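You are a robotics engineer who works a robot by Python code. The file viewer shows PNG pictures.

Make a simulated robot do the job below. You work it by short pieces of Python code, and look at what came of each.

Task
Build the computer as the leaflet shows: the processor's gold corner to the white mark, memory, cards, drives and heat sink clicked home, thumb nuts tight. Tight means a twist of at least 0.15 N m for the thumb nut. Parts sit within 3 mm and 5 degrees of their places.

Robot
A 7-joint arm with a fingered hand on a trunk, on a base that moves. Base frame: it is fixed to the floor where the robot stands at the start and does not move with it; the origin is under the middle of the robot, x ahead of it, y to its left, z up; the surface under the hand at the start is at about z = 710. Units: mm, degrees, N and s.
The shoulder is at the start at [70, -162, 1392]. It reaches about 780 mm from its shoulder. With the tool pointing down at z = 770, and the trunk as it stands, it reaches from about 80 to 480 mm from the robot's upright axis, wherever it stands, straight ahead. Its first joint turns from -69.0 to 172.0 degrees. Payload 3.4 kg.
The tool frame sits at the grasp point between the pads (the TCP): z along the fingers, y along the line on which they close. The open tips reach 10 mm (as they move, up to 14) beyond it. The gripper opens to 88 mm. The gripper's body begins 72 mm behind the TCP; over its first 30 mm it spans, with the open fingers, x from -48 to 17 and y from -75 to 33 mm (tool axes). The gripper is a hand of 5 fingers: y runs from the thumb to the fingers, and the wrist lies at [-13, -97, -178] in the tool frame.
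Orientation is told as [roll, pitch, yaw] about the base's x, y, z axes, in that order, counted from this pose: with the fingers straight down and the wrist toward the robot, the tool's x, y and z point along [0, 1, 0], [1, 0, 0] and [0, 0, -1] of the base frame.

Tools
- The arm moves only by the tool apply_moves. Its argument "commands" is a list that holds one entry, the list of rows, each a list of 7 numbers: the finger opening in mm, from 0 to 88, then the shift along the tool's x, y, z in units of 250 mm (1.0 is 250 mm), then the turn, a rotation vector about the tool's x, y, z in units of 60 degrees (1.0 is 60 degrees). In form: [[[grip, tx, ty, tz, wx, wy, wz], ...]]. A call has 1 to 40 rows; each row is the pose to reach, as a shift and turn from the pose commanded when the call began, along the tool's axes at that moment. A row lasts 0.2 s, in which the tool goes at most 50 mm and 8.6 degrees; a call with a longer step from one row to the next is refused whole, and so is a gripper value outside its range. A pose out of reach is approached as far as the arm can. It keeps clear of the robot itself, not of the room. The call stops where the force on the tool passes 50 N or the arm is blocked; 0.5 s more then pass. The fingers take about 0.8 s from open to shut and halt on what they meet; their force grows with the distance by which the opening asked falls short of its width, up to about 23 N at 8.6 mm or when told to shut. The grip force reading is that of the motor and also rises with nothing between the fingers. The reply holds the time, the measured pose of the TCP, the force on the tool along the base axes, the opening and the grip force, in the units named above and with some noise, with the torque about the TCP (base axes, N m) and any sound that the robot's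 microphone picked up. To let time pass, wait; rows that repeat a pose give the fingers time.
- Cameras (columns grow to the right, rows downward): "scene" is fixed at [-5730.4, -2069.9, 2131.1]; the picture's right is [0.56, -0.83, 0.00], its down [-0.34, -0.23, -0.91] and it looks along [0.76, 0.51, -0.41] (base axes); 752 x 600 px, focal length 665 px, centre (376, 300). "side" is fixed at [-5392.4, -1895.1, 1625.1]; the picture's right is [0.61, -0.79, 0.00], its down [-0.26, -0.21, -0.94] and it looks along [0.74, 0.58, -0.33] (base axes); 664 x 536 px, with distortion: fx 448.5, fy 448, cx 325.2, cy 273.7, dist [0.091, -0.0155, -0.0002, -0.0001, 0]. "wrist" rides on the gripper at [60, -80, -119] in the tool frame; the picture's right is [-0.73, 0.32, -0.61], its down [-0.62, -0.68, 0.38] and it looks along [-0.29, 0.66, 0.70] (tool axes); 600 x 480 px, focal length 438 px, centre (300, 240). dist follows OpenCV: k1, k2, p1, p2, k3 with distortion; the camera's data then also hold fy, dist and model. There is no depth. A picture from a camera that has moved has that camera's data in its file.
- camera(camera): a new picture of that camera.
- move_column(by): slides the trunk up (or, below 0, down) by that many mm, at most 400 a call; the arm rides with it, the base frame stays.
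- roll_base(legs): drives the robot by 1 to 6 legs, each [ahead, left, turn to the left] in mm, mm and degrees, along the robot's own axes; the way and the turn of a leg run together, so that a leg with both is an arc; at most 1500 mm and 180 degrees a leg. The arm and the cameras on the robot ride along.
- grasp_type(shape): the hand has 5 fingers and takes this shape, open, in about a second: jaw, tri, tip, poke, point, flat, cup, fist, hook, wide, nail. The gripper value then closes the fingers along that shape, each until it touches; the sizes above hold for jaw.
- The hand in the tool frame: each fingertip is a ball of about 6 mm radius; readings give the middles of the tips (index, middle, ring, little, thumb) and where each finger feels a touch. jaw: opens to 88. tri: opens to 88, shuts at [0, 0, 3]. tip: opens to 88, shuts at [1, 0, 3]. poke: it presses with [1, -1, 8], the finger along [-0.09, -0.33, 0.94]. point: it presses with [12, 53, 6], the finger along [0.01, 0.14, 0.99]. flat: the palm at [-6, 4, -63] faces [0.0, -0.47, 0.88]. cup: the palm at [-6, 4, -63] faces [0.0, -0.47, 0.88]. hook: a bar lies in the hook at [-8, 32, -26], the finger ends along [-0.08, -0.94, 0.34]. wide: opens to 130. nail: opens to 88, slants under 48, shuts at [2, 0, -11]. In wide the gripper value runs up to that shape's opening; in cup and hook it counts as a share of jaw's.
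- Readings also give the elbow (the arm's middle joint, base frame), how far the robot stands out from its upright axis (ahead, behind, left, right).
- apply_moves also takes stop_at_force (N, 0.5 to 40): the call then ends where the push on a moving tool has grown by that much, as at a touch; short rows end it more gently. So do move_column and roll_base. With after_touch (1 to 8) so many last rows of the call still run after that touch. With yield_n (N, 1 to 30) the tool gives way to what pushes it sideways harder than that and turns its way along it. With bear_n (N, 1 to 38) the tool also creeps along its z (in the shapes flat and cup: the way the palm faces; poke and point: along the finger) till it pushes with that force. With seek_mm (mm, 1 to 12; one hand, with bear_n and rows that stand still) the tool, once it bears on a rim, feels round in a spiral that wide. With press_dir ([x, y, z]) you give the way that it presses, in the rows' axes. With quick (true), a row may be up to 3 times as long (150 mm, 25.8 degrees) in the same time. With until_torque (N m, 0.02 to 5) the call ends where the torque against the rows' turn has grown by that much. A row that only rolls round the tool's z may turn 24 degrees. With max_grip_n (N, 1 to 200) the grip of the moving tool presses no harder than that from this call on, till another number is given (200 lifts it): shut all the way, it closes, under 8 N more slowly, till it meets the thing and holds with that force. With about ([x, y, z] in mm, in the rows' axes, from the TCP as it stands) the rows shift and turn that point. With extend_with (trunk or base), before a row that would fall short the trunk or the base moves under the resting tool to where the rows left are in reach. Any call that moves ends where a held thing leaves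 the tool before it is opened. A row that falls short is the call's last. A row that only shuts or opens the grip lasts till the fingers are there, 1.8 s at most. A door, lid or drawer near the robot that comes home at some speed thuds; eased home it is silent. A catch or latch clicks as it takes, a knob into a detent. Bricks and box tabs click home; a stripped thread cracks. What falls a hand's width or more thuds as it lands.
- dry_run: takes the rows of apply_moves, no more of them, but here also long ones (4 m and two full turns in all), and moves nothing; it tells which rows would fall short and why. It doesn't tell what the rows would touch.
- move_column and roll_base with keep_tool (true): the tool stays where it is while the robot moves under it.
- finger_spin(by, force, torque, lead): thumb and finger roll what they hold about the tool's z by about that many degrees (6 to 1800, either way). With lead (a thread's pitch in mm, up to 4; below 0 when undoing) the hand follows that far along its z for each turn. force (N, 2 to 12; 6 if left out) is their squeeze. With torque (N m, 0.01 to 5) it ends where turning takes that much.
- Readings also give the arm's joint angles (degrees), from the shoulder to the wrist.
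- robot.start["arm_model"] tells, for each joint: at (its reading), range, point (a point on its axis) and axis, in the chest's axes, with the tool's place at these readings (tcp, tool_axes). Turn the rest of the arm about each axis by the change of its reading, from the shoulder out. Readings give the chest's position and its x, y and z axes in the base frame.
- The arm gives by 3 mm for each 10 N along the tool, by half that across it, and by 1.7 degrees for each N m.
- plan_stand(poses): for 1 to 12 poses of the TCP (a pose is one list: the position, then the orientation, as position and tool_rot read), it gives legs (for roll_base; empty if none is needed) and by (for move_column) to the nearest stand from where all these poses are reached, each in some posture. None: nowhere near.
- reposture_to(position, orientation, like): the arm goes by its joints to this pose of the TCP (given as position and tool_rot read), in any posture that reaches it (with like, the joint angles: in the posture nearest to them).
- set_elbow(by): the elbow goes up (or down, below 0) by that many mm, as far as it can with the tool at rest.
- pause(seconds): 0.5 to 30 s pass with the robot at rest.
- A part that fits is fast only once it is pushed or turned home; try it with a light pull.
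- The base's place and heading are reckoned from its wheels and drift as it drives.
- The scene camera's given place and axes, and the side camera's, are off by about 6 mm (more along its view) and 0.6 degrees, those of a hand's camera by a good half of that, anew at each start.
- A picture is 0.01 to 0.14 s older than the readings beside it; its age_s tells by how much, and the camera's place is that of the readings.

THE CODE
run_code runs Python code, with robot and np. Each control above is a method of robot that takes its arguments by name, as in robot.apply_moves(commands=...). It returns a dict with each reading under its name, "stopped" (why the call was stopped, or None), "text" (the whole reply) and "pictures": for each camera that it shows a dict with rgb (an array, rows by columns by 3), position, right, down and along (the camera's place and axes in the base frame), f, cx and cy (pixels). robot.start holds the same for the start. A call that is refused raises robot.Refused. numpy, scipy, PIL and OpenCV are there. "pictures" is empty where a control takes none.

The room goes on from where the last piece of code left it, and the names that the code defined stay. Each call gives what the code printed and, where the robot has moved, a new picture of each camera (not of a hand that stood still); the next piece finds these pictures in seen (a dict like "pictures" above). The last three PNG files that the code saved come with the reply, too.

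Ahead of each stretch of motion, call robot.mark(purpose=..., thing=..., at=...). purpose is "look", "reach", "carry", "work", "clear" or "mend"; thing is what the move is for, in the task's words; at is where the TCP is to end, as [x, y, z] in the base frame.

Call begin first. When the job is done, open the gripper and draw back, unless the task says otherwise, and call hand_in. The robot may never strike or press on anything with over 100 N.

Request:
begin()

```text
The code runs in /workdir/runs/start0.
time_s: 0.0
position: [325.5, -520.9, 1004.8]
tool_rot: [0.0, -0.1, -0.1]
wrist_force: [-0.5, 0.1, 0.3]
wrist_torque: [-0.04, -0.04, 0.01]
width: 87.5
finger_force: 0.1
shape: jaw
fingertips: [[5.2, 49.8, 2.3], [-9.4, 49.7, 3.8], [-22.7, 49.8, -0.1], [-36.0, 47.6, -16.5], [-0.2, -49.3, 1.4]]
joint angles: [-8.4, 95.2, -48.9, 86.9, 33.7, 8.0, 60.0]
elbow: [89.8, -472.6, 1395.2]
trunk travel left (down, up): [-879.0, 61.0]
robot x, y, heading: [0.8, 0.2, 0.1]
stands out: [391.0, 261.0, 261.0, 584.0]
chest position: [0.3, -4.3, 1393.2]
chest axes: [[1.0, 0.0, 0.0001], [0.0, 1.0, 0.0027], [-0.0001, -0.0027, 1.0]]
at 0 s; pictures: scene, wrist, side
```

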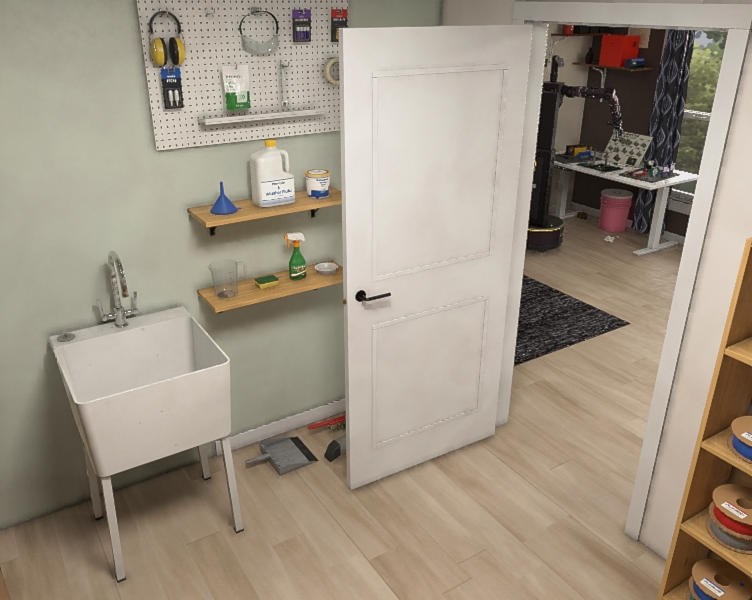

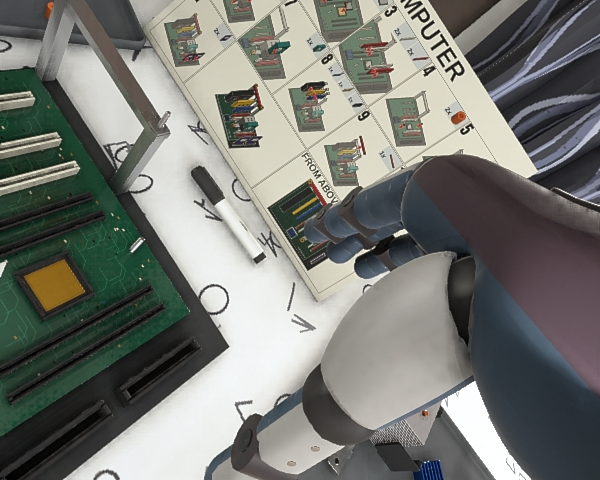

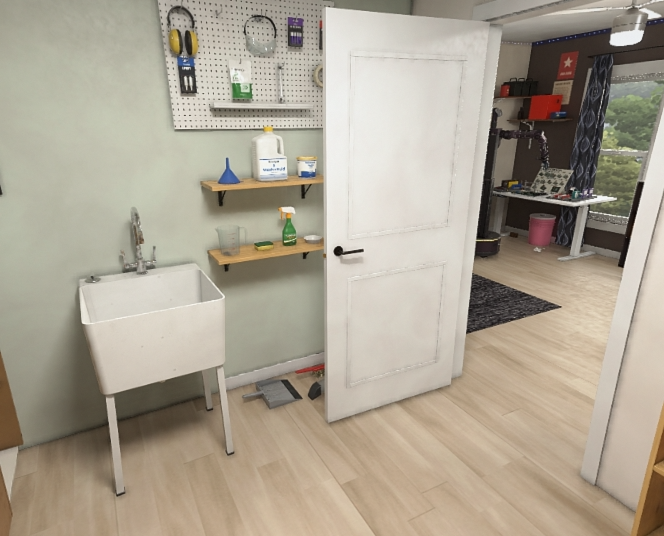

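```python
from PIL import Image
import cv2, json, os
print(os.getcwd())
s=robot.start
print({k:v for k,v in s.items() if k not in('pictures','text')})
P=s['pictures']
for k,v in P.items():
    print(k,{a:(b if a!='rgb' else b.shape) for a,b in v.items()})
def up(img,box,k,name):
    im=Image.fromarray(img).crop(box); im=im.resize((im.width*k,im.height*k),Image.BICUBIC); im.save(name)
up(P['scene']['rgb'],(540,80,710,240),6,'a.png')
up(P['side']['rgb'],(480,110,630,230),7,'b.png')
up(P['wrist']['rgb'],(140,0,540,310),3,'c.png')
```

```text
/workdir/runs/start0
{'stopped': None, 'time_s': 0.0, 'position': [325.5, -520.9, 1004.8], 'tool_rot': [0.0, -0.1, -0.1], 'wrist_force': [-0.5, 0.1, 0.3], 'wrist_torque': [-0.04, -0.04, 0.01], 'width': 87.5, 'finger_force': 0.1, 'shape': 'jaw', 'fingertips': [[5.2, 49.8, 2.3], [-9.4, 49.7, 3.8], [-22.7, 49.8, -0.1], [-36.0, 47.6, -16.5], [-0.2, -49.3, 1.4]], 'joint angles': [-8.4, 95.2, -48.9, 86.9, 33.7, 8.0, 60.0], 'elbow': [89.8, -472.6, 1395.2], 'trunk travel left (down, up)': [-879.0, 61.0], 'robot x, y, heading': [0.8, 0.2, 0.1], 'stands out': [391.0, 261.0, 261.0, 584.0], 'chest position': [0.3, -4.3, 1393.2], 'chest axes': [[1.0, 0.0, 0.0001], [0.0, 1.0, 0.0027], [-0.0001, -0.0027, 1.0]], 'arm_model': {'at': [-8.42, 95.23, -48.9, 86.95, 33.7, 7.96, 59.97], 'range': [[-66.0, 170.0], [-23.0, 147.0], [-147.0, 147.0], [2.0, 144.0], [-164.0, 164.0], [-81.0, 81.0], [-172.0, 172.0]], 'point': [[70.2, -91.3, 0.2], [70.2, -157.8, 0.4], [71.4, -250.1, 9.0], [89.7, -467.4, 5.2], [134.4, -506.0, -60.4], [230.3, -528.0, -208.1], [263.4, -528.3, -252.1]], 'axis': [[0.0, -1.0, 0.0027], [-0.9892, 0.0004, 0.1465], [0.0134, -0.9956, 0.0929], [0.8414, 0.0614, 0.537], [0.5402, -0.1239, -0.8323], [0.6914, -0.4985, 0.523], [0.6015, -0.004, -0.7989]],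 'slides': [False, False, False, False, False, False, False], 'tcp': [327.1, -516.3, -386.1], 'tool_axes': [[0.0005, 1.0, -0.0046], [1.0, -0.0005, -0.0004], [-0.0005, -0.0046, -1.0]]}}
scene {'position': array([-5730.4, -2069.9,  2131.1]), 'right': array([ 0.5613, -0.8276,  0.    ]), 'down': array([-0.3383, -0.2294, -0.9127]), 'along': array([ 0.7554,  0.5122, -0.4087]), 'f': 665.0, 'cx': 376.0, 'cy': 300.0, 'age_s': 0.096, 'rgb': (600, 752, 3)}
wrist {'position': array([ 248.5, -460.3, 1121.8]), 'right': array([ 0.323 , -0.7269,  0.6061]), 'down': array([-0.682 , -0.6228, -0.3835]), 'along': array([ 0.6562, -0.2894, -0.6968]), 'f': 438.0, 'cx': 300.0, 'cy': 240.0, 'age_s': 0.091, 'rgb': (480, 600, 3)}
side {'position': array([-5392.4, -1895.1,  1625.1]), 'right': array([ 0.614 , -0.7893,  0.    ]), 'down': array([-0.2637, -0.2052, -0.9425]), 'along': array([ 0.7439,  0.5787, -0.3341]), 'f': 448.5, 'cx': 325.2, 'cy': 273.7, 'fy': 448.0, 'dist': array([ 0.091 , -0.0155, -0.0002, -0.0001,  0.    ]), 'model': 'radial', 'age_s': 0.096, 'rgb': (536, 664, 3)}
at 0 s; pictures: a.png, b.png, c.png
```

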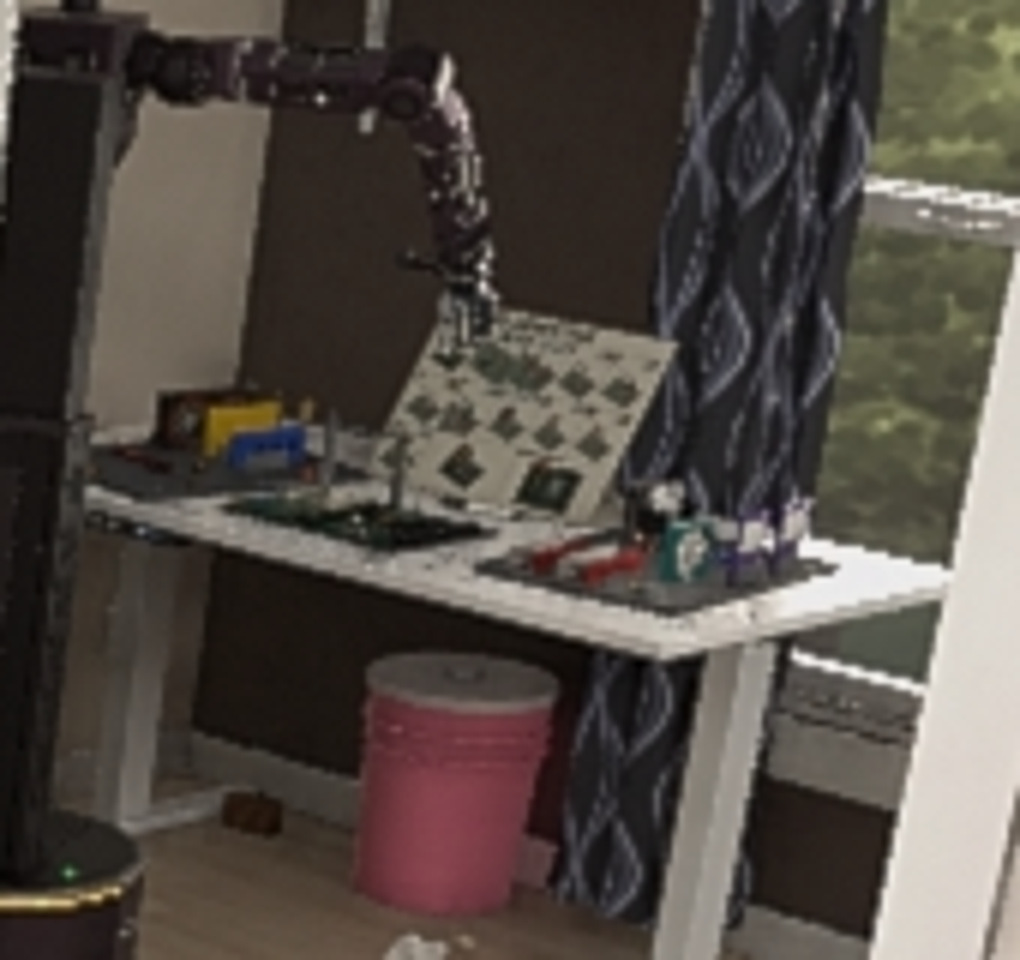

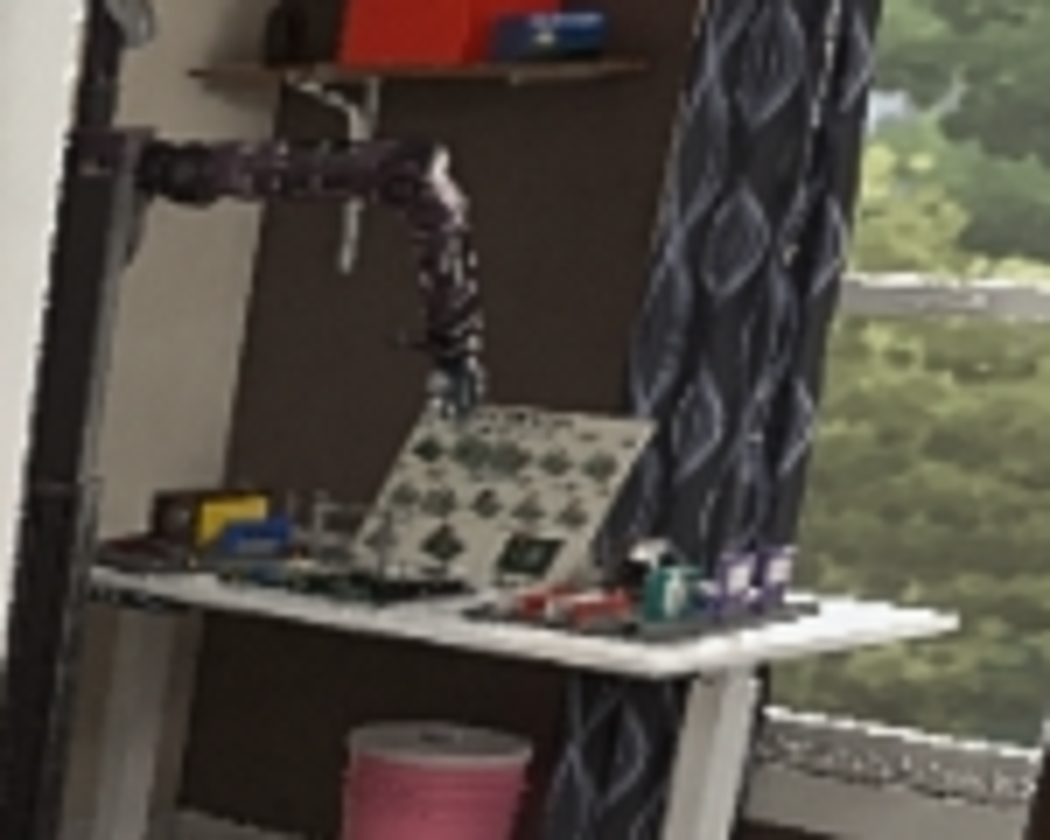

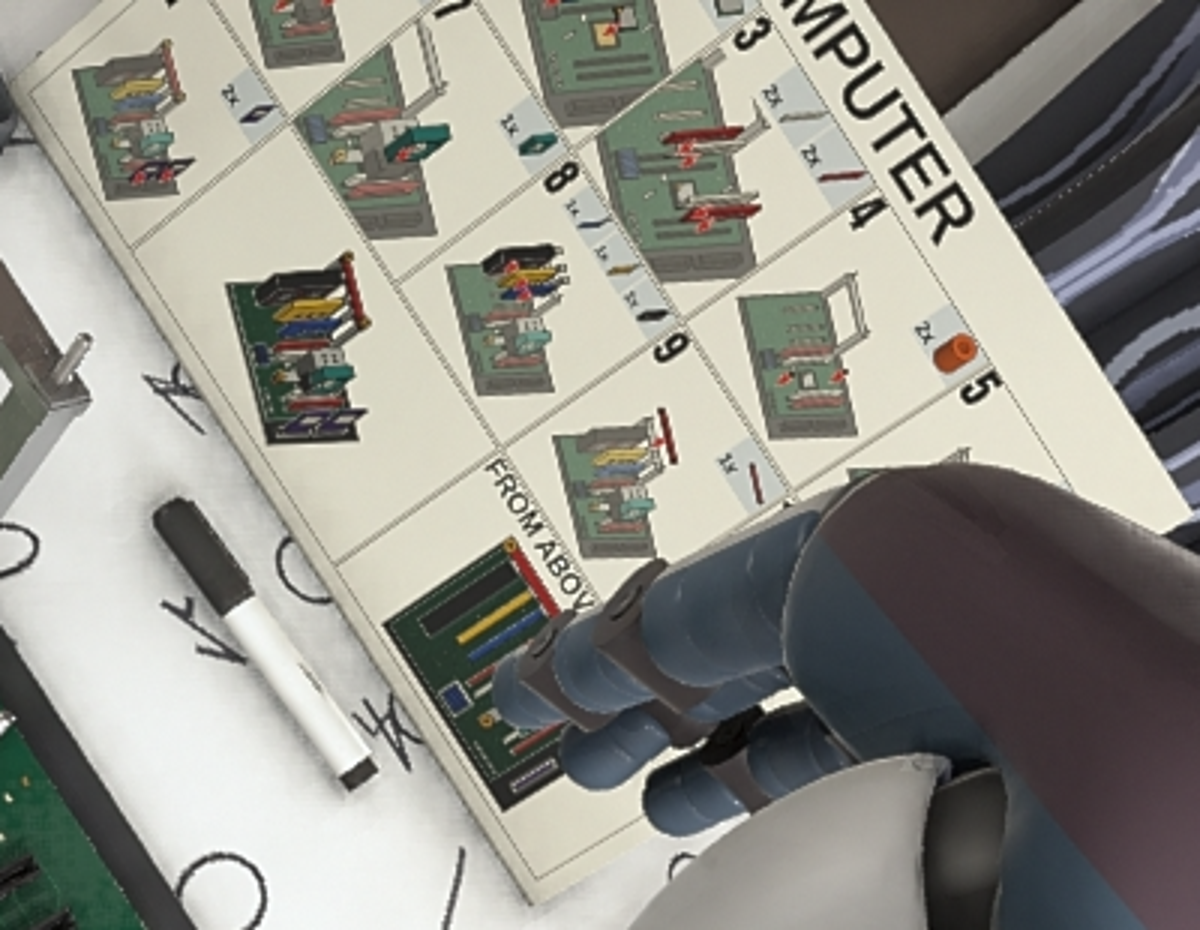

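```python
from scipy.spatial.transform import Rotation as Rot, Slerp
import pickle
R0=np.array([[0,1,0],[1,0,0],[0,0,-1.]]).T
def RM(rpy): return Rot.from_euler('xyz',rpy,degrees=True).as_matrix()@R0
def RPY(R): return Rot.from_matrix(R@R0.T).as_euler('xyz',degrees=True)
def ray(c,u,v):
    d=c['along']+c['right']*(u-c['cx'])/c['f']+c['down']*(v-c['cy'])/c['f']; return d/np.linalg.norm(d)
def onz(c,u,v,z):
    d=ray(c,u,v); return c['position']+d*(z-c['position'][2])/d[2]
def proj(c,p):
    d=np.asarray(p,float)-c['position']; w=d@c['along']
    return np.stack([c['cx']+c['f']*(d@c['right'])/w,c['cy']+c['f']*(d@c['down'])/w],-1)
def tri(obs):
    A=np.zeros((3,3));b=np.zeros(3)
    for c,u,v in obs:
        d=ray(c,u,v);M=np.eye(3)-np.outer(d,d);A+=M;b+=M@c['position']
    p=np.linalg.solve(A,b)
    return p,[np.round(proj(c,p)-[u,v],1).tolist() for c,u,v in obs]
def plane_view(c,o,ex,ey,w,h,s):
    # picture of plane: origin o top-left, ex to right, ey downward, s px per mm
    U,V=np.meshgrid(np.arange(int(w*s))/s,np.arange(int(h*s))/s)
    Pp=np.asarray(o,float)+U[...,None]*np.asarray(ex,float)+V[...,None]*np.asarray(ey,float)
    uv=proj(c,Pp).astype(np.float32)
    bad=((Pp-c['position'])@c['along'])<=0
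    uv[bad]=-10
    return cv2.remap(c['rgb'],uv[...,0],uv[...,1],cv2.INTER_CUBIC)
def top(c,x0,x1,y0,y1,z,s,name=None,grid=50):
    # up = +x, left = +y
    im=plane_view(c,[x1,y1,z],[0,-1,0],[-1,0,0],y1-y0,x1-x0,s).copy()
    if grid:
        for x in np.arange(np.ceil(x0/grid)*grid,x1+.1,grid):
            r=int(round((x1-x)*s)); cv2.line(im,(0,r),(12,r),(255,0,255),1); cv2.putText(im,str(int(x)),(14,r+4),0,0.42,(255,0,255),1)
            for y in np.arange(np.ceil(y0/grid)*grid,y1+.1,grid):
                q=int(round((y1-y)*s)); cv2.drawMarker(im,(q,r),(255,0,255),cv2.MARKER_CROSS,5,1)
        for y in np.arange(np.ceil(y0/grid)*grid,y1+.1,grid):
            q=int(round((y1-y)*s)); cv2.line(im,(q,0),(q,12),(255,0,255),1); cv2.putText(im,str(int(y)),(q-16,24),0,0.42,(255,0,255),1)
    if name: Image.fromarray(im).save(name)
    return im
W0=P['wrist']
top(W0,150,900,-950,0,710,1.1,'a.png')
for n,(u,v) in dict(leafBL=(143,27),leafBR=(318,301),baseFR=(229,347)).items(): print(n,onz(W0,u,v,710))
S=P['scene']
for n,(u,v) in dict(tabFR=(540+665/6,80+645/6),tabBR=(540+955/6,80+575/6),matR1=(540+478/6,80+568/6),matR2=(540+680/6,80+614/6),matR3=(540+838/6,80+568/6),matL1=(540+140/6,80+498/6),matL2=(540+370/6,80+470/6),baseFR=(540+485/6,80+532/6),baseNR=(540+385/6,80+550/6),baseNL=(540+228/6,80+510/6),leafBR=(540+580/6,80+525/6)).items(): print(n,onz(S,u,v,710))
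```

```text
leafBL [ 742.09901127 -305.20170885  710.        ]
leafBR [ 574.67590251 -690.81755185  710.        ]
baseFR [ 451.09473337 -610.29472191  710.        ]
tabFR [ 107.25334069 -902.06938052  710.        ]
tabBR [  778.23550383 -1158.32785622   710.        ]
matR1 [ 422.93010755 -555.69199223  710.        ]
matR2 [ 301.94882285 -876.20958726  710.        ]
matR3 [  727.00698946 -1004.0333916    710.        ]
matL1 [601.43964719  31.58723669 710.        ]
matL2 [1021.05623945 -211.3258451   710.        ]
baseFR [ 669.85364162 -497.26564492  710.        ]
baseNR [ 461.25346498 -404.68788711  710.        ]
baseNL [ 595.91641108 -114.72366357  710.        ]
leafBR [ 802.47072821 -607.08611354  710.        ]
at 0 s; pictures: a.png
```

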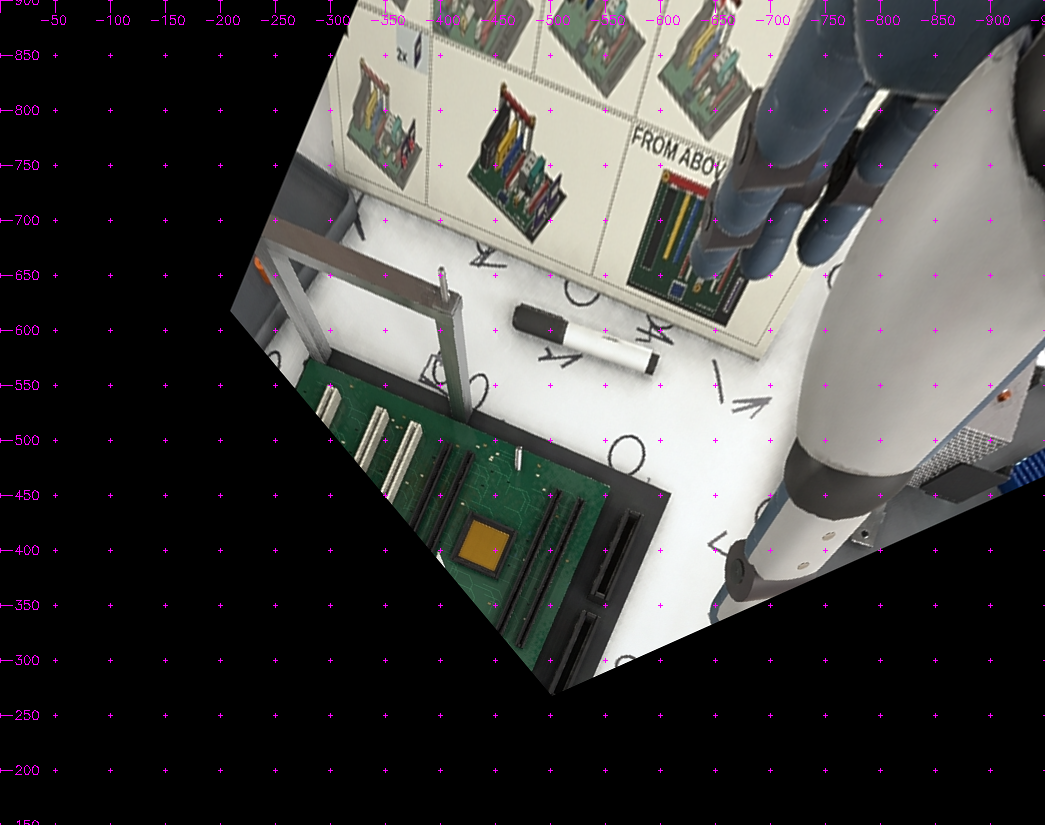

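```python
BL=onz(W0,143,27,712);BR=onz(W0,318,301,712)
ey=(BL-BR)/np.linalg.norm(BL-BR); ex=np.array([ey[1],-ey[0],0]); ez=np.array([0,0,1.])
TH=np.degrees(np.arctan2(ex[1],ex[0])); print(TH,np.linalg.norm(BL-BR))
# tilt from the column line through (253,189)->(403,95)
n1=np.cross(ray(W0,253,189),ray(W0,307,150)); 
for a,b in [((253,189),(307,150)),((207,82),(273,43)),((318,301),(360,277)),((401,167),(469,124))]:
    n=np.cross(ray(W0,*a),ray(W0,*b)); print(np.degrees(np.arctan2(-(n@ex),n@ez))%180)
for t in (45,50,55):
    upv=ex*np.cos(np.radians(t))+ez*np.sin(np.radians(t))
    im=plane_view(W0,BL+upv*330+ey*20,-ey,-upv,470,350,2)
    Image.fromarray(im).save(f'l{t}.png')
```

```text
-23.469074219934814 418.35103093717765
66.3247742295071
41.06752704546301
64.4563578981791
28.022219536912957
at 0 s; pictures: l45.png, l50.png, l55.png
```

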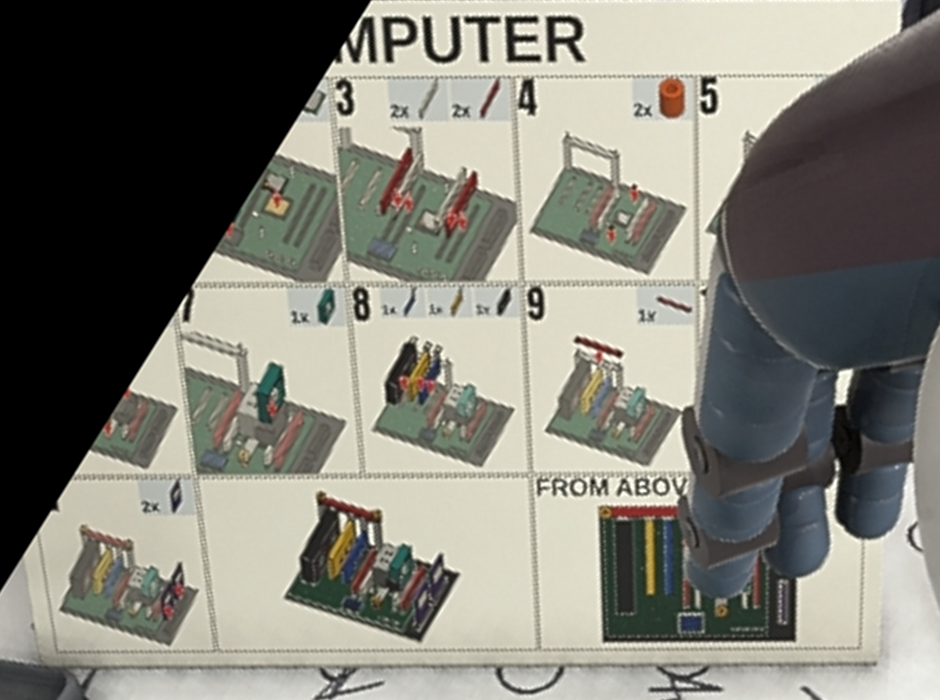

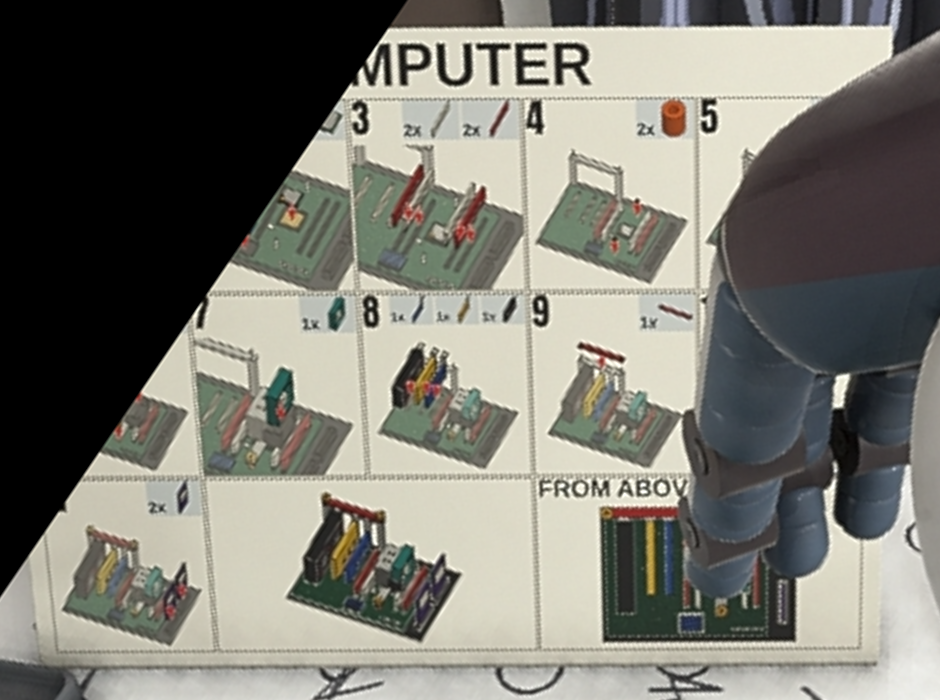

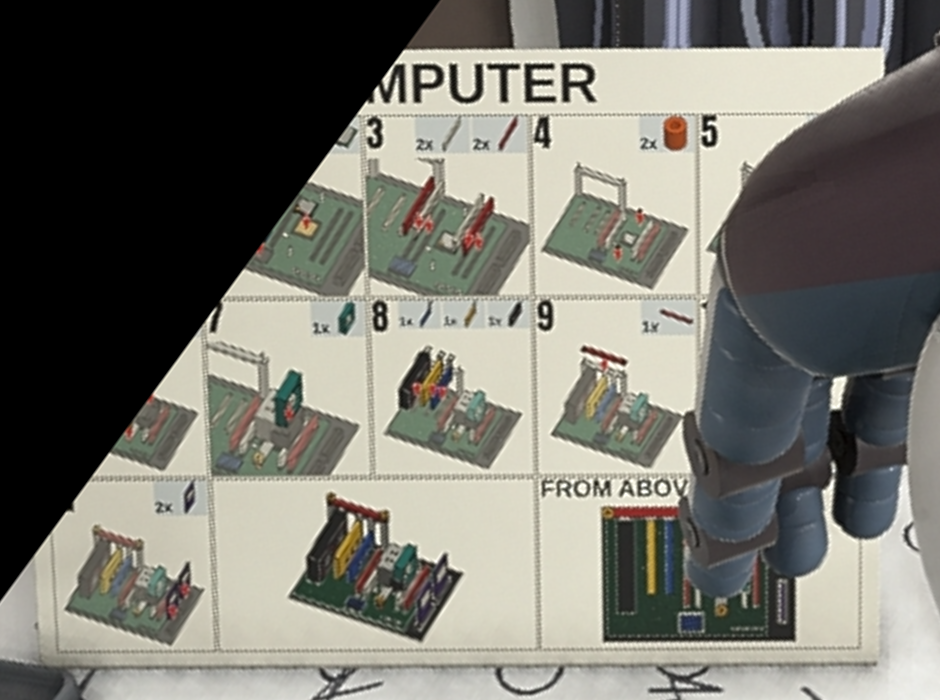

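```python
CAMP=np.array([60,-80,-119.])
RT=np.stack([ex,ey,ez],1)      # table frame -> base
def T2B(p): return RT@np.asarray(p,float)
def B2T(p): return RT.T@np.asarray(p,float)
ST={'r':s,'grip':88.}
LOG=[]
def cur():
    r=ST['r']; return np.array(r['position'],float),RM(r['tool_rot'])
# camera in tool frame from start data
_p,_R=cur()
CAMP=_R.T@(W0['position']-_p); CAMR=_R.T@np.stack([W0['right'],W0['down'],W0['along']],1)
print(CAMP,CAMR.T)
def camat(p,R):
    C=R@CAMR
    return dict(position=p+R@CAMP,right=C[:,0],down=C[:,1],along=C[:,2],f=438.,cx=300.,cy=240.)
def pose_for_view(R,target,uv,dist):
    c=camat(np.zeros(3),R); d=ray(c,*uv); return np.asarray(target,float)-d*dist-R@CAMP
def show(r,keys=('time_s','position','tool_rot','wrist_force','wrist_torque','width','finger_force','joint angles','stopped')):
    print({k:r.get(k) for k in keys})
    known=('time_s','position','tool_rot','wrist_force','wrist_torque','width','finger_force','shape','fingertips','joint angles','elbow','trunk travel','robot x','stands out','chest')
    for l in r['text'].split('\n'):
        if not l.startswith(known): print('   |',l)
def took(r,quiet=False):
    if 'position' in r: ST['r']=r
    LOG.append({k:v for k,v in r.items() if k!='pictures'})
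    if not quiet: show(r)
    return r
def path_rows(wps,grip=None,v=42.,w=7.5,p0=None,R0_=None,ease=True,blend=25.):
    # wps: list of (pos,R[,grip]); returns rows relative to current pose
    if p0 is None: p0,R0_=cur()
    g0=ST['grip']
    Ps=[p0];Rs=[R0_];Gs=[g0]
    for wp in wps:
        Ps.append(np.asarray(wp[0],float));Rs.append(Rs[-1] if wp[1] is None else wp[1]);Gs.append(wp[2] if len(wp)>2 else (Gs[-1] if grip is None else grip))
    L=[max(np.linalg.norm(Ps[i+1]-Ps[i])/v,np.degrees(Rot.from_matrix(Rs[i].T@Rs[i+1]).magnitude())/w,1e-3) for i in range(len(wps))]
    S_=np.r_[0,np.cumsum(L)];tot=S_[-1]
    sl=Slerp(S_,Rot.from_matrix(Rs));Pa=np.array(Ps)
    if ease and tot>1.5:
        n=int(np.ceil(tot+1.0)); vel=np.ones(n); vel[0]=0.6; vel[-1]=0.4
        ss=np.cumsum(vel)/vel.sum()*tot
    else:
        n=max(1,int(np.ceil(tot))); ss=np.arange(1,n+1)/n*tot
    rows=[]
    for t in ss:
        t=min(t,tot)
        p=np.array([np.interp(t,S_,Pa[:,k]) for k in range(3)]);R=sl(t).as_matrix();g=np.interp(t,S_,Gs)
        rows.append([float(g)]+list(R0_.T@(p-p0)/250)+list(np.degrees(Rot.from_matrix(R0_.T@R).as_rotvec())/60))
    return [[float(x) for x in r_] for r_ in rows]
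def go(wps,grip=None,v=42.,w=7.5,quiet=False,hold=0,**kw):
    rows=path_rows(wps,grip,v,w)
    rows+= [rows[-1]]*hold
    r=robot.apply_moves(commands=[rows],**kw); ST['grip']=rows[-1][0]
    took(r,quiet)
    if not quiet: print('   err',np.round(np.array(r['position'])-wps[-1][0],1))
    return r
def dry(wps):
    r=robot.dry_run(commands=[path_rows(wps)]); print(r['text']); return r
PICS={}
def snap(name):
    r=robot.camera(camera='wrist'); c=r['pictures']['wrist']; c=dict(c); c['tcp']=np.array(ST['r']['position']); c['rot']=ST['r']['tool_rot']; PICS[name]=c; return c
# arm model
AM=s['arm_model']; A_at=np.array(AM['at']);A_pt=np.array(AM['point']);A_ax=np.array(AM['axis']);A_ax/=np.linalg.norm(A_ax,axis=1)[:,None];A_rg=np.array(AM['range'])
def fk(q):
    R=np.eye(3);t=np.zeros(3);pts=[]
    for i in range(7):
        pts.append(R@A_pt[i]+t)
        Ri=Rot.from_rotvec(A_ax[i]*np.radians(q[i]-A_at[i])).as_matrix()
        t=R@(A_pt[i]-Ri@A_pt[i])+t; R=R@Ri
    return R@np.array(AM['tcp'])+t,R@np.array(AM['tool_axes']).T,np.array(pts)
tl=np.radians(58); upv=ex*np.cos(tl)+ez*np.sin(tl)
def leaf(a,b): return BL-ey*a+upv*b
for nm,R,tg,uv,d in [('R',RM([0,0,0]),leaf(340,130),(170,190),290),('L',RM([0,0,0]),leaf(90,160),(170,170),300)]:
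    p=pose_for_view(R,tg,uv,d); c=camat(p,R)
    print(nm,p.round(),B2T(p).round(),[proj(c,leaf(a,b)).round().tolist() for a,b in [(0,0),(0,270),(170,270),(170,0),(250,0),(418,0),(418,270),(250,270)]])
    dry([(p,R)])
print(B2T(BL),B2T(BR))
```

```text
[  60.46551742  -76.90132876 -117.13439648] [[-0.72633515  0.32532554 -0.60553312]
 [-0.62398937 -0.68158027  0.382311  ]
 [-0.28825427  0.65548695  0.6979451 ]]
R [ 568. -705.  936.] [ 802. -421.  936.] [[-238.0, -122.0], [34.0, -459.0], [197.0, -202.0], [-105.0, 86.0], [-43.0, 183.0], [88.0, 387.0], [434.0, 171.0], [274.0, -82.0]]
would fall short: row 4, 5, 6, 7, 8, 9 (row 4: the arm is stretched; short by 8.0 mm and 0.0 degrees; no clear posture reaches the last pose from here; it does with the base 141.0 mm ahead and -141.0 to the left and the trunk moved by -150.0; with extend_with the robot looks for a place from which the rows are in reach)
fingertips at the last pose, as now bent (base frame): [[618.0, -699.0, 933.0], [619.0, -713.0, 932.0], [619.0, -727.0, 935.0], [617.0, -740.0, 951.0], [519.0, -704.0, 934.0]]
L [ 669. -490.  963.] [ 809. -184.  963.] [[-65.0, 188.0], [229.0, -61.0], [383.0, 180.0], [61.0, 386.0], [121.0, 478.0], [245.0, 672.0], [605.0, 530.0], [455.0, 293.0]]
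would fall short: row 7, 8, 9, 10 (row 7: the arm is stretched; short by 26.0 mm and 0.0 degrees; no clear posture reaches the last pose from here; it does with the base 71.0 mm ahead and -71.0 to the left and the trunk moved by -150.0; with extend_with the robot looks for a place from which the rows are in reach)
fingertips at the last pose, as now bent (base frame): [[718.0, -484.0, 959.0], [719.0, -498.0, 958.0], [719.0, -512.0, 961.0], [717.0, -525.0, 977.0], [619.0, -489.0, 961.0]]
[800.35783494  13.94428635 712.        ] [ 800.35783494 -404.40674458  712.        ]
at 0 s; pictures: scene, wrist, side
```

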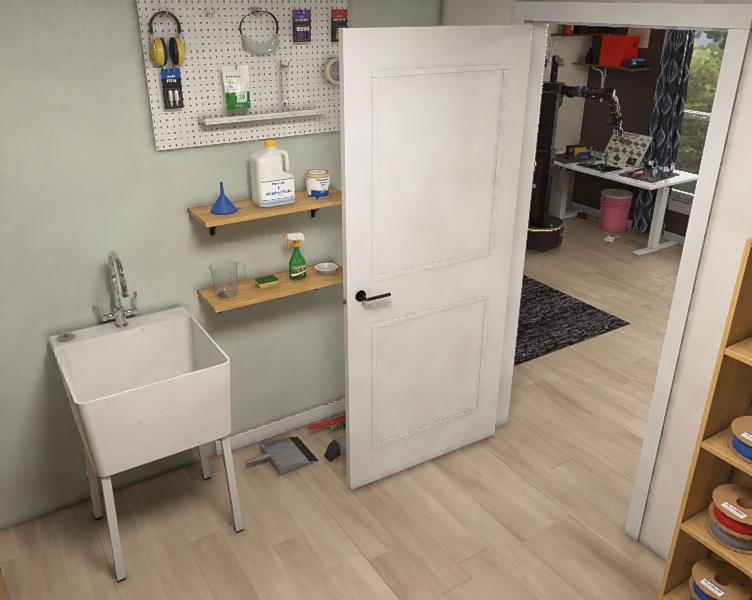

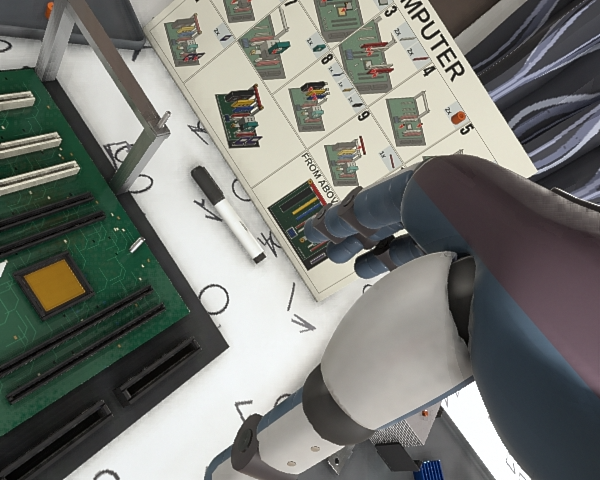

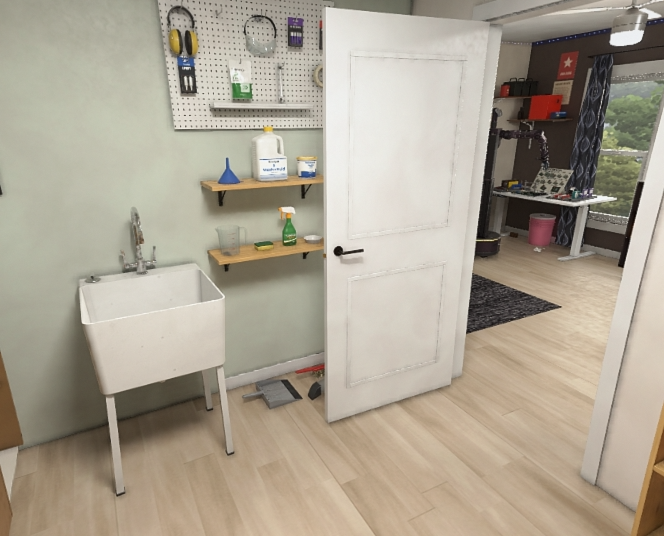

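```python
def RTy(yaw=0,pitch=0,roll=0):
    # orientation in table frame: yaw about z after pitch/roll in the hand's own heading
    return RM([roll,pitch,TH+yaw])
free=[(0,0),(300,0),(599,0),(599,150),(410,150),(300,220),(310,350),(200,470),(0,479),(0,240)]
def foot(p,R,z=710):
    c=camat(p,R); out=[]
    for u,v in free:
        d=ray(c,u,v)
        out.append(B2T(onz(c,u,v,z))[:2].round().tolist() if d[2]<-0.15 else None)
    return out
for R,tg,uv,d in [(RTy(-35,15,0),T2B([560,-590,710]),(160,220),500),(RTy(-20,15,0),T2B([560,-590,710]),(160,220),500),(RTy(0,20,0),T2B([560,-590,710]),(160,220),500)]:
    p=pose_for_view(R,tg,uv,d); print(p.round(),RPY(R).round(),foot(p,R)); dry([(p,R)])
```

```text
[ 178. -690. 1050.] [  0.  15. -58.] [[770.0, -427.0], [912.0, -778.0], [1297.0, -1735.0], [831.0, -1584.0], [715.0, -974.0], [578.0, -766.0], [414.0, -775.0], [302.0, -639.0], [324.0, -467.0], [527.0, -449.0]]
every row is in reach
fingertips at the last pose, as now bent (base frame): [[207.0, -727.0, 1036.0], [196.0, -735.0, 1034.0], [184.0, -743.0, 1037.0], [174.0, -751.0, 1053.0], [153.0, -648.0, 1062.0]]
[ 162. -719. 1050.] [ -0.  15. -43.] [[721.0, -378.0], [949.0, -681.0], [1568.0, -1505.0], [1079.0, -1480.0], [809.0, -921.0], [623.0, -756.0], [467.0, -806.0], [323.0, -704.0], [300.0, -533.0], [491.0, -462.0]]
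every row is in reach
fingertips at the last pose, as now bent (base frame): [[200.0, -747.0, 1036.0], [191.0, -757.0, 1034.0], [182.0, -768.0, 1037.0], [175.0, -779.0, 1053.0], [128.0, -685.0, 1062.0]]
[ 181. -773. 1059.] [  0.  20. -23.] [[635.0, -339.0], [921.0, -545.0], [1562.0, -1008.0], [1236.0, -1165.0], [878.0, -802.0], [671.0, -721.0], [547.0, -826.0], [375.0, -785.0], [290.0, -627.0], [452.0, -492.0]]
would fall short: row 7, 8, 9 (row 7: the arm is stretched; short by 28.0 mm and 3.0 degrees; no clear posture reaches the last pose from here; it does with the base 0.0 mm ahead and -100.0 to the left and the trunk moved by -150.0; with extend_with the robot looks for a place from which the rows are in reach)
fingertips at the last pose, as now bent (base frame): [[226.0, -786.0, 1040.0], [221.0, -799.0, 1039.0], [216.0, -813.0, 1042.0], [214.0, -826.0, 1058.0], [139.0, -754.0, 1075.0]]
at 0 s; pictures: scene, wrist, side
```

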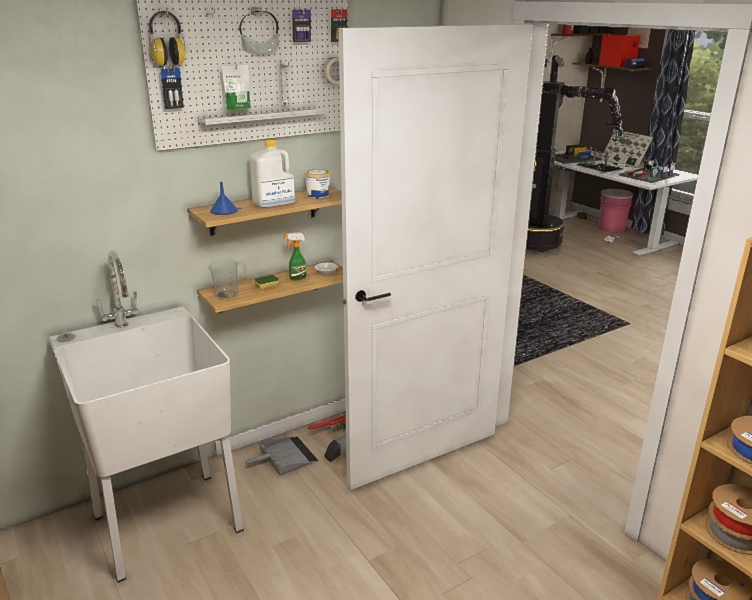

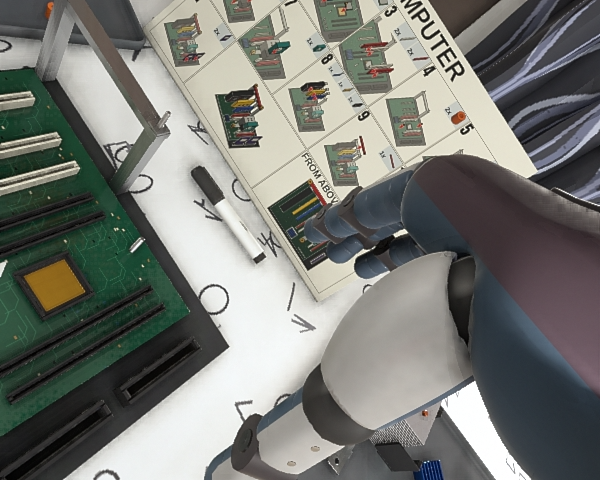

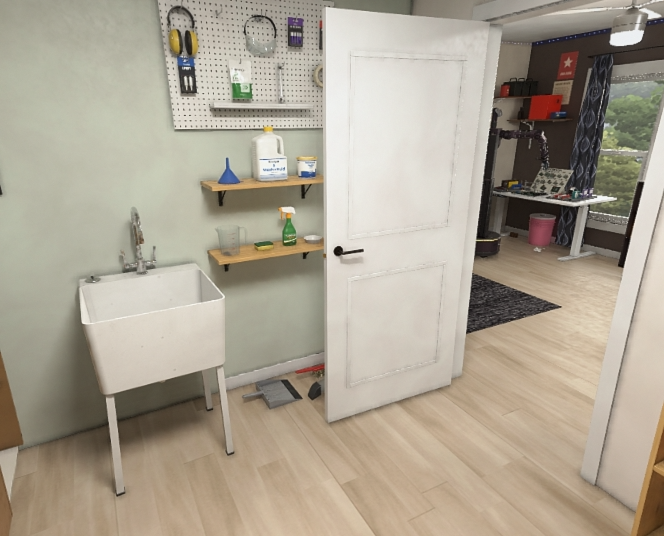

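```python
R=RTy(-35,12,0); p=pose_for_view(R,T2B([570,-600,710]),(160,220),490)
robot.mark(purpose='look',thing='parts on the right mat',at=p.tolist())
go([(p,R)])
c=snap('matR1')
top(c,0,600,-1150,-500,710,1.6,'a.png')
up(c['rgb'],(0,0,420,480),2,'b.png')
```

```text
{'time_s': 3.0, 'position': [175.3, -689.6, 1034.5], 'tool_rot': [0.1, 12.2, -58.2], 'wrist_force': [0.4, 0.7, 0.2], 'wrist_torque': [-0.02, -0.01, 0.04], 'width': 87.5, 'finger_force': 0.0, 'joint angles': [-43.5, 105.2, -51.0, 64.6, 48.8, 18.9, 114.6], 'stopped': None}
   | joints allow a turn about the tool's z of: [20.0, -30.0]
   err [ 0.   1.7 -0.1]
at 3 s; pictures: scene, wrist, side, a.png, b.png
```

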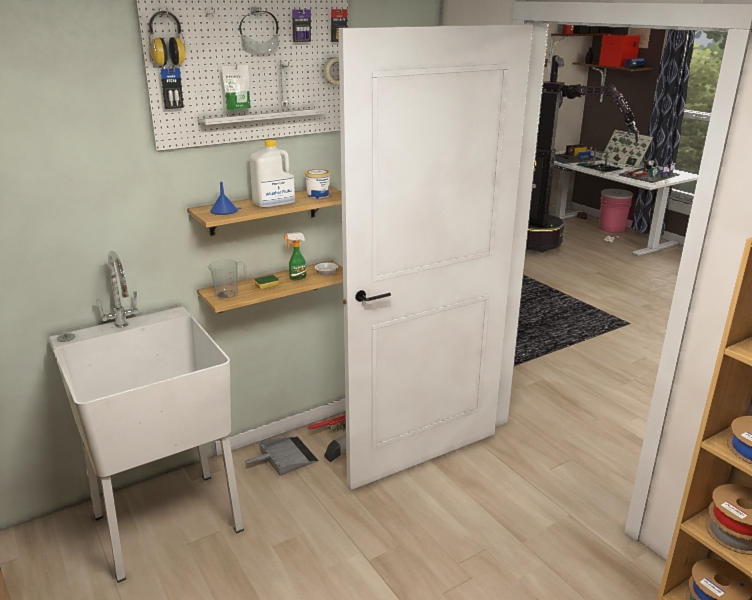

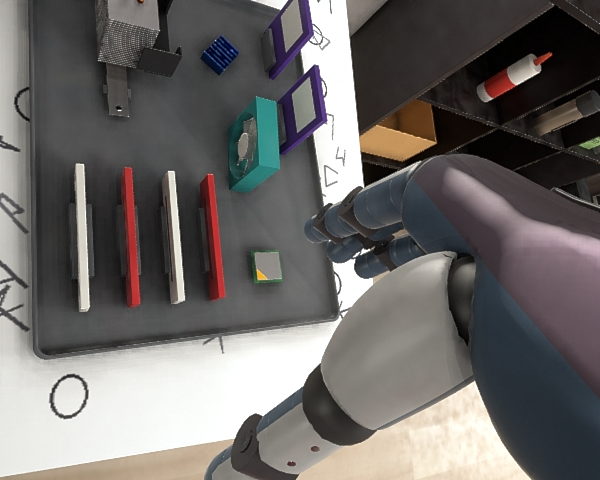

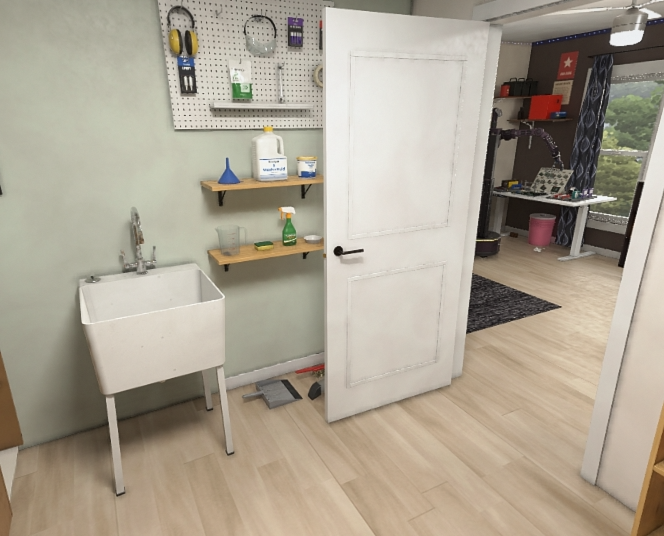

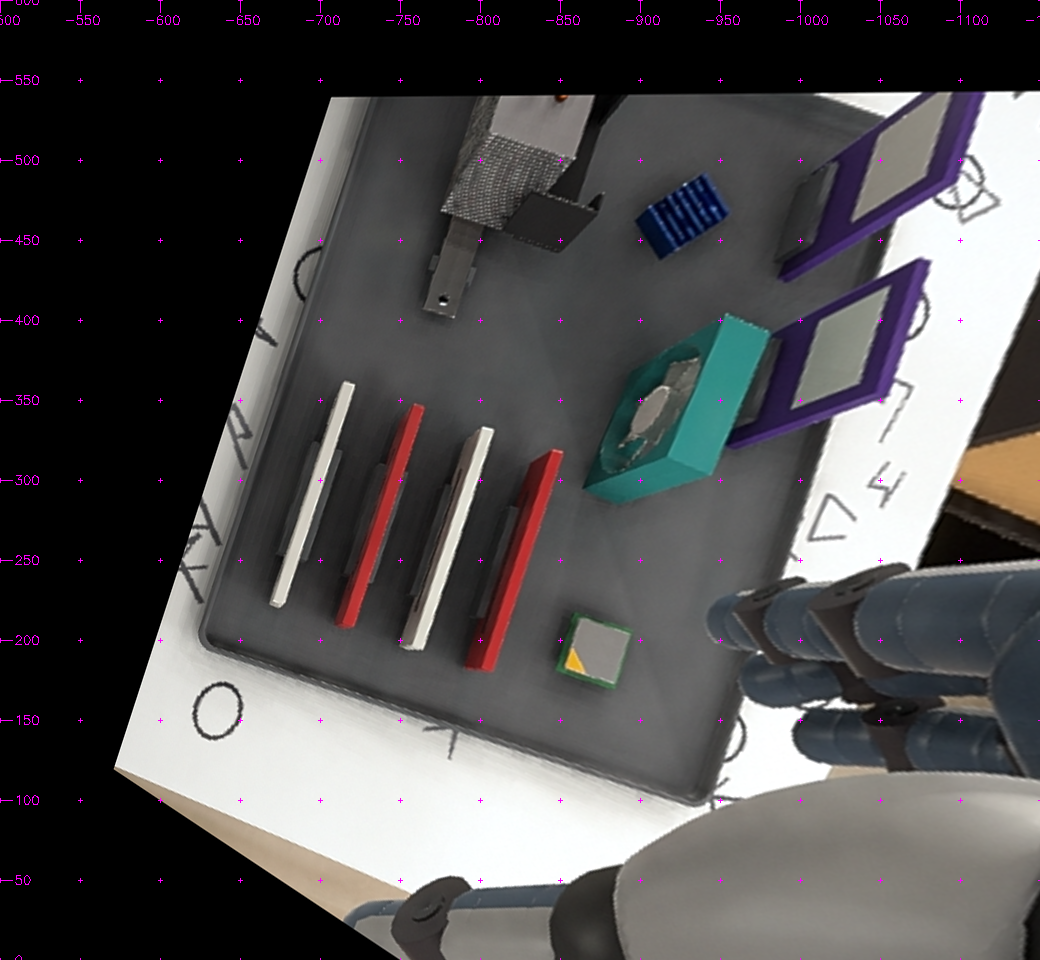

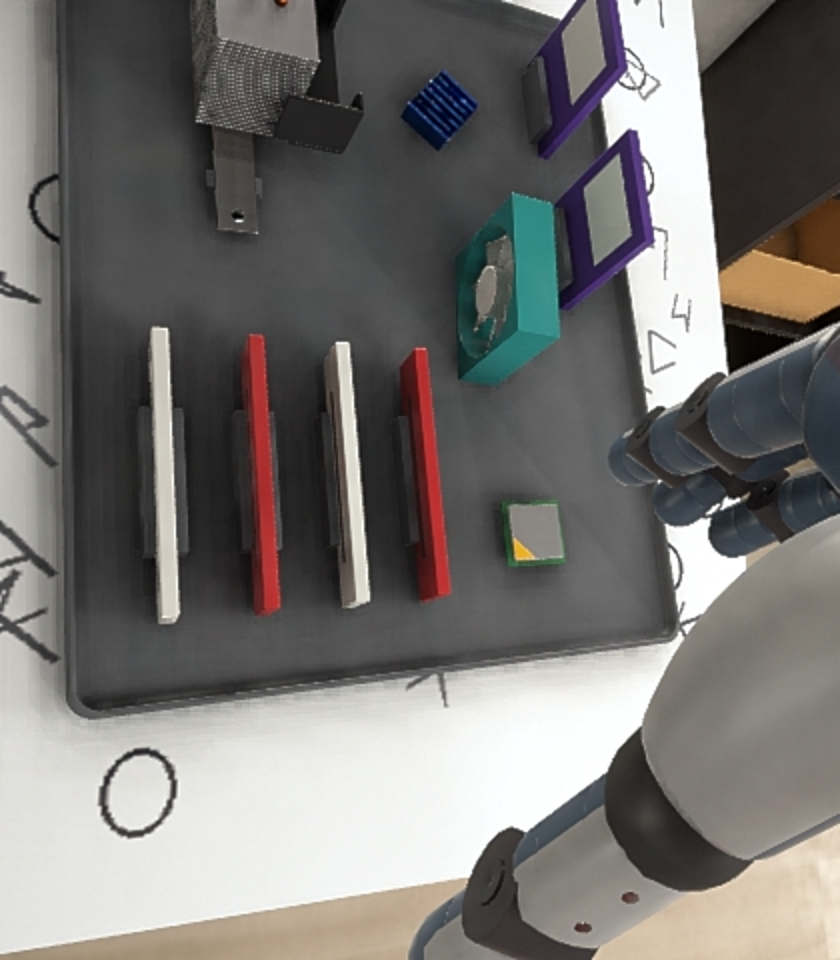

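```python
from scipy.optimize import least_squares
def chest_of(X,Y,head,z):
    Rc=Rot.from_euler('z',TH+head,degrees=True).as_matrix(); return T2B([X,Y,0])+Rc@np.array([0,-4.3,z]),Rc
def ik(p,R,ch,q0=None,wreg=0.02):
    cp,Rc=ch; pl=Rc.T@(np.asarray(p)-cp); Rl=Rc.T@R
    mid=np.array([0,70,-30,80,20,0,0.])
    q0=mid if q0 is None else np.clip(np.array(q0,float),A_rg[:,0]+3,A_rg[:,1]-3)
    def f(q):
        t,Rq,_=fk(q); return np.r_[t-pl,np.degrees(Rot.from_matrix(Rq@Rl.T).as_rotvec())*3,wreg*(q-q0)]
    o=least_squares(f,q0,bounds=(A_rg[:,0]+2,A_rg[:,1]-2),max_nfev=40)
    return o.x,np.linalg.norm(o.fun[:6])
def chest_now():
    r=ST['r']; return np.array(r['chest position']),np.array(r['chest axes']).T
ch=chest_now(); t,Rq,pts=fk(np.array(ST['r']['joint angles'])); print(ch[0]+ch[1]@t,ST['r']['position'],RPY(ch[1]@Rq),ch[0]+ch[1]@pts[3],ST['r']['elbow'])
c=PICS['matR1']
for n,(u,v,z) in dict(m1=(82,237,745),m4=(213,236,745),cpu=(267,266,718),blue=(220,55,730),hs=(140,2,790),fan=(267,133,790),d1=(319,94,790),d2=(305,10,790),edge=(0,477,710),edge2=(230,440,710),right=(348,50,710)).items(): print(n,B2T(onz(c,u,v,z)).round())
sh=np.array([70.2,-157.8,0.4]); print('upper',np.linalg.norm(A_pt[3]-sh),'fore',np.linalg.norm(A_pt[5]-A_pt[3]))
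S1=seen['scene']
print(proj(S1,ST['r']['elbow']),proj(S1,ST['r']['position']),proj(S1,[0,0,710]),proj(S1,[0,0,1393]),proj(S1,[0,0,0]))
up(S1['rgb'],(510,50,660,260),5,'a.png')
```

```text
[ 176.81391478 -687.09235476 1037.5470979 ] [175.3, -689.6, 1034.5] [-3.65300998e-02  1.20983868e+01 -5.82076521e+01] [ 124.34283811 -466.34764537 1424.03784654] [122.3, -464.7, 1424.0]
m1 [ 533. -519.  745.]
m4 [ 545. -642.  745.]
cpu [ 523. -719.  718.]
blue [ 779. -657.  730.]
hs [ 761. -550.  790.]
fan [ 653. -686.  790.]
d1 [ 721. -758.  790.]
d2 [ 834. -745.  790.]
edge [ 339. -476.  710.]
edge2 [ 339. -673.  710.]
right [ 879. -878.  710.]
upper 310.25062449574534 fore 262.5597265385535
[611.19617008  95.31447782] [633.23791587 144.45515583] [543.4738575  175.63964584] [551.68897281  96.6923779 ] [535.71065873 250.24399529]
at 3 s; pictures: a.png
```

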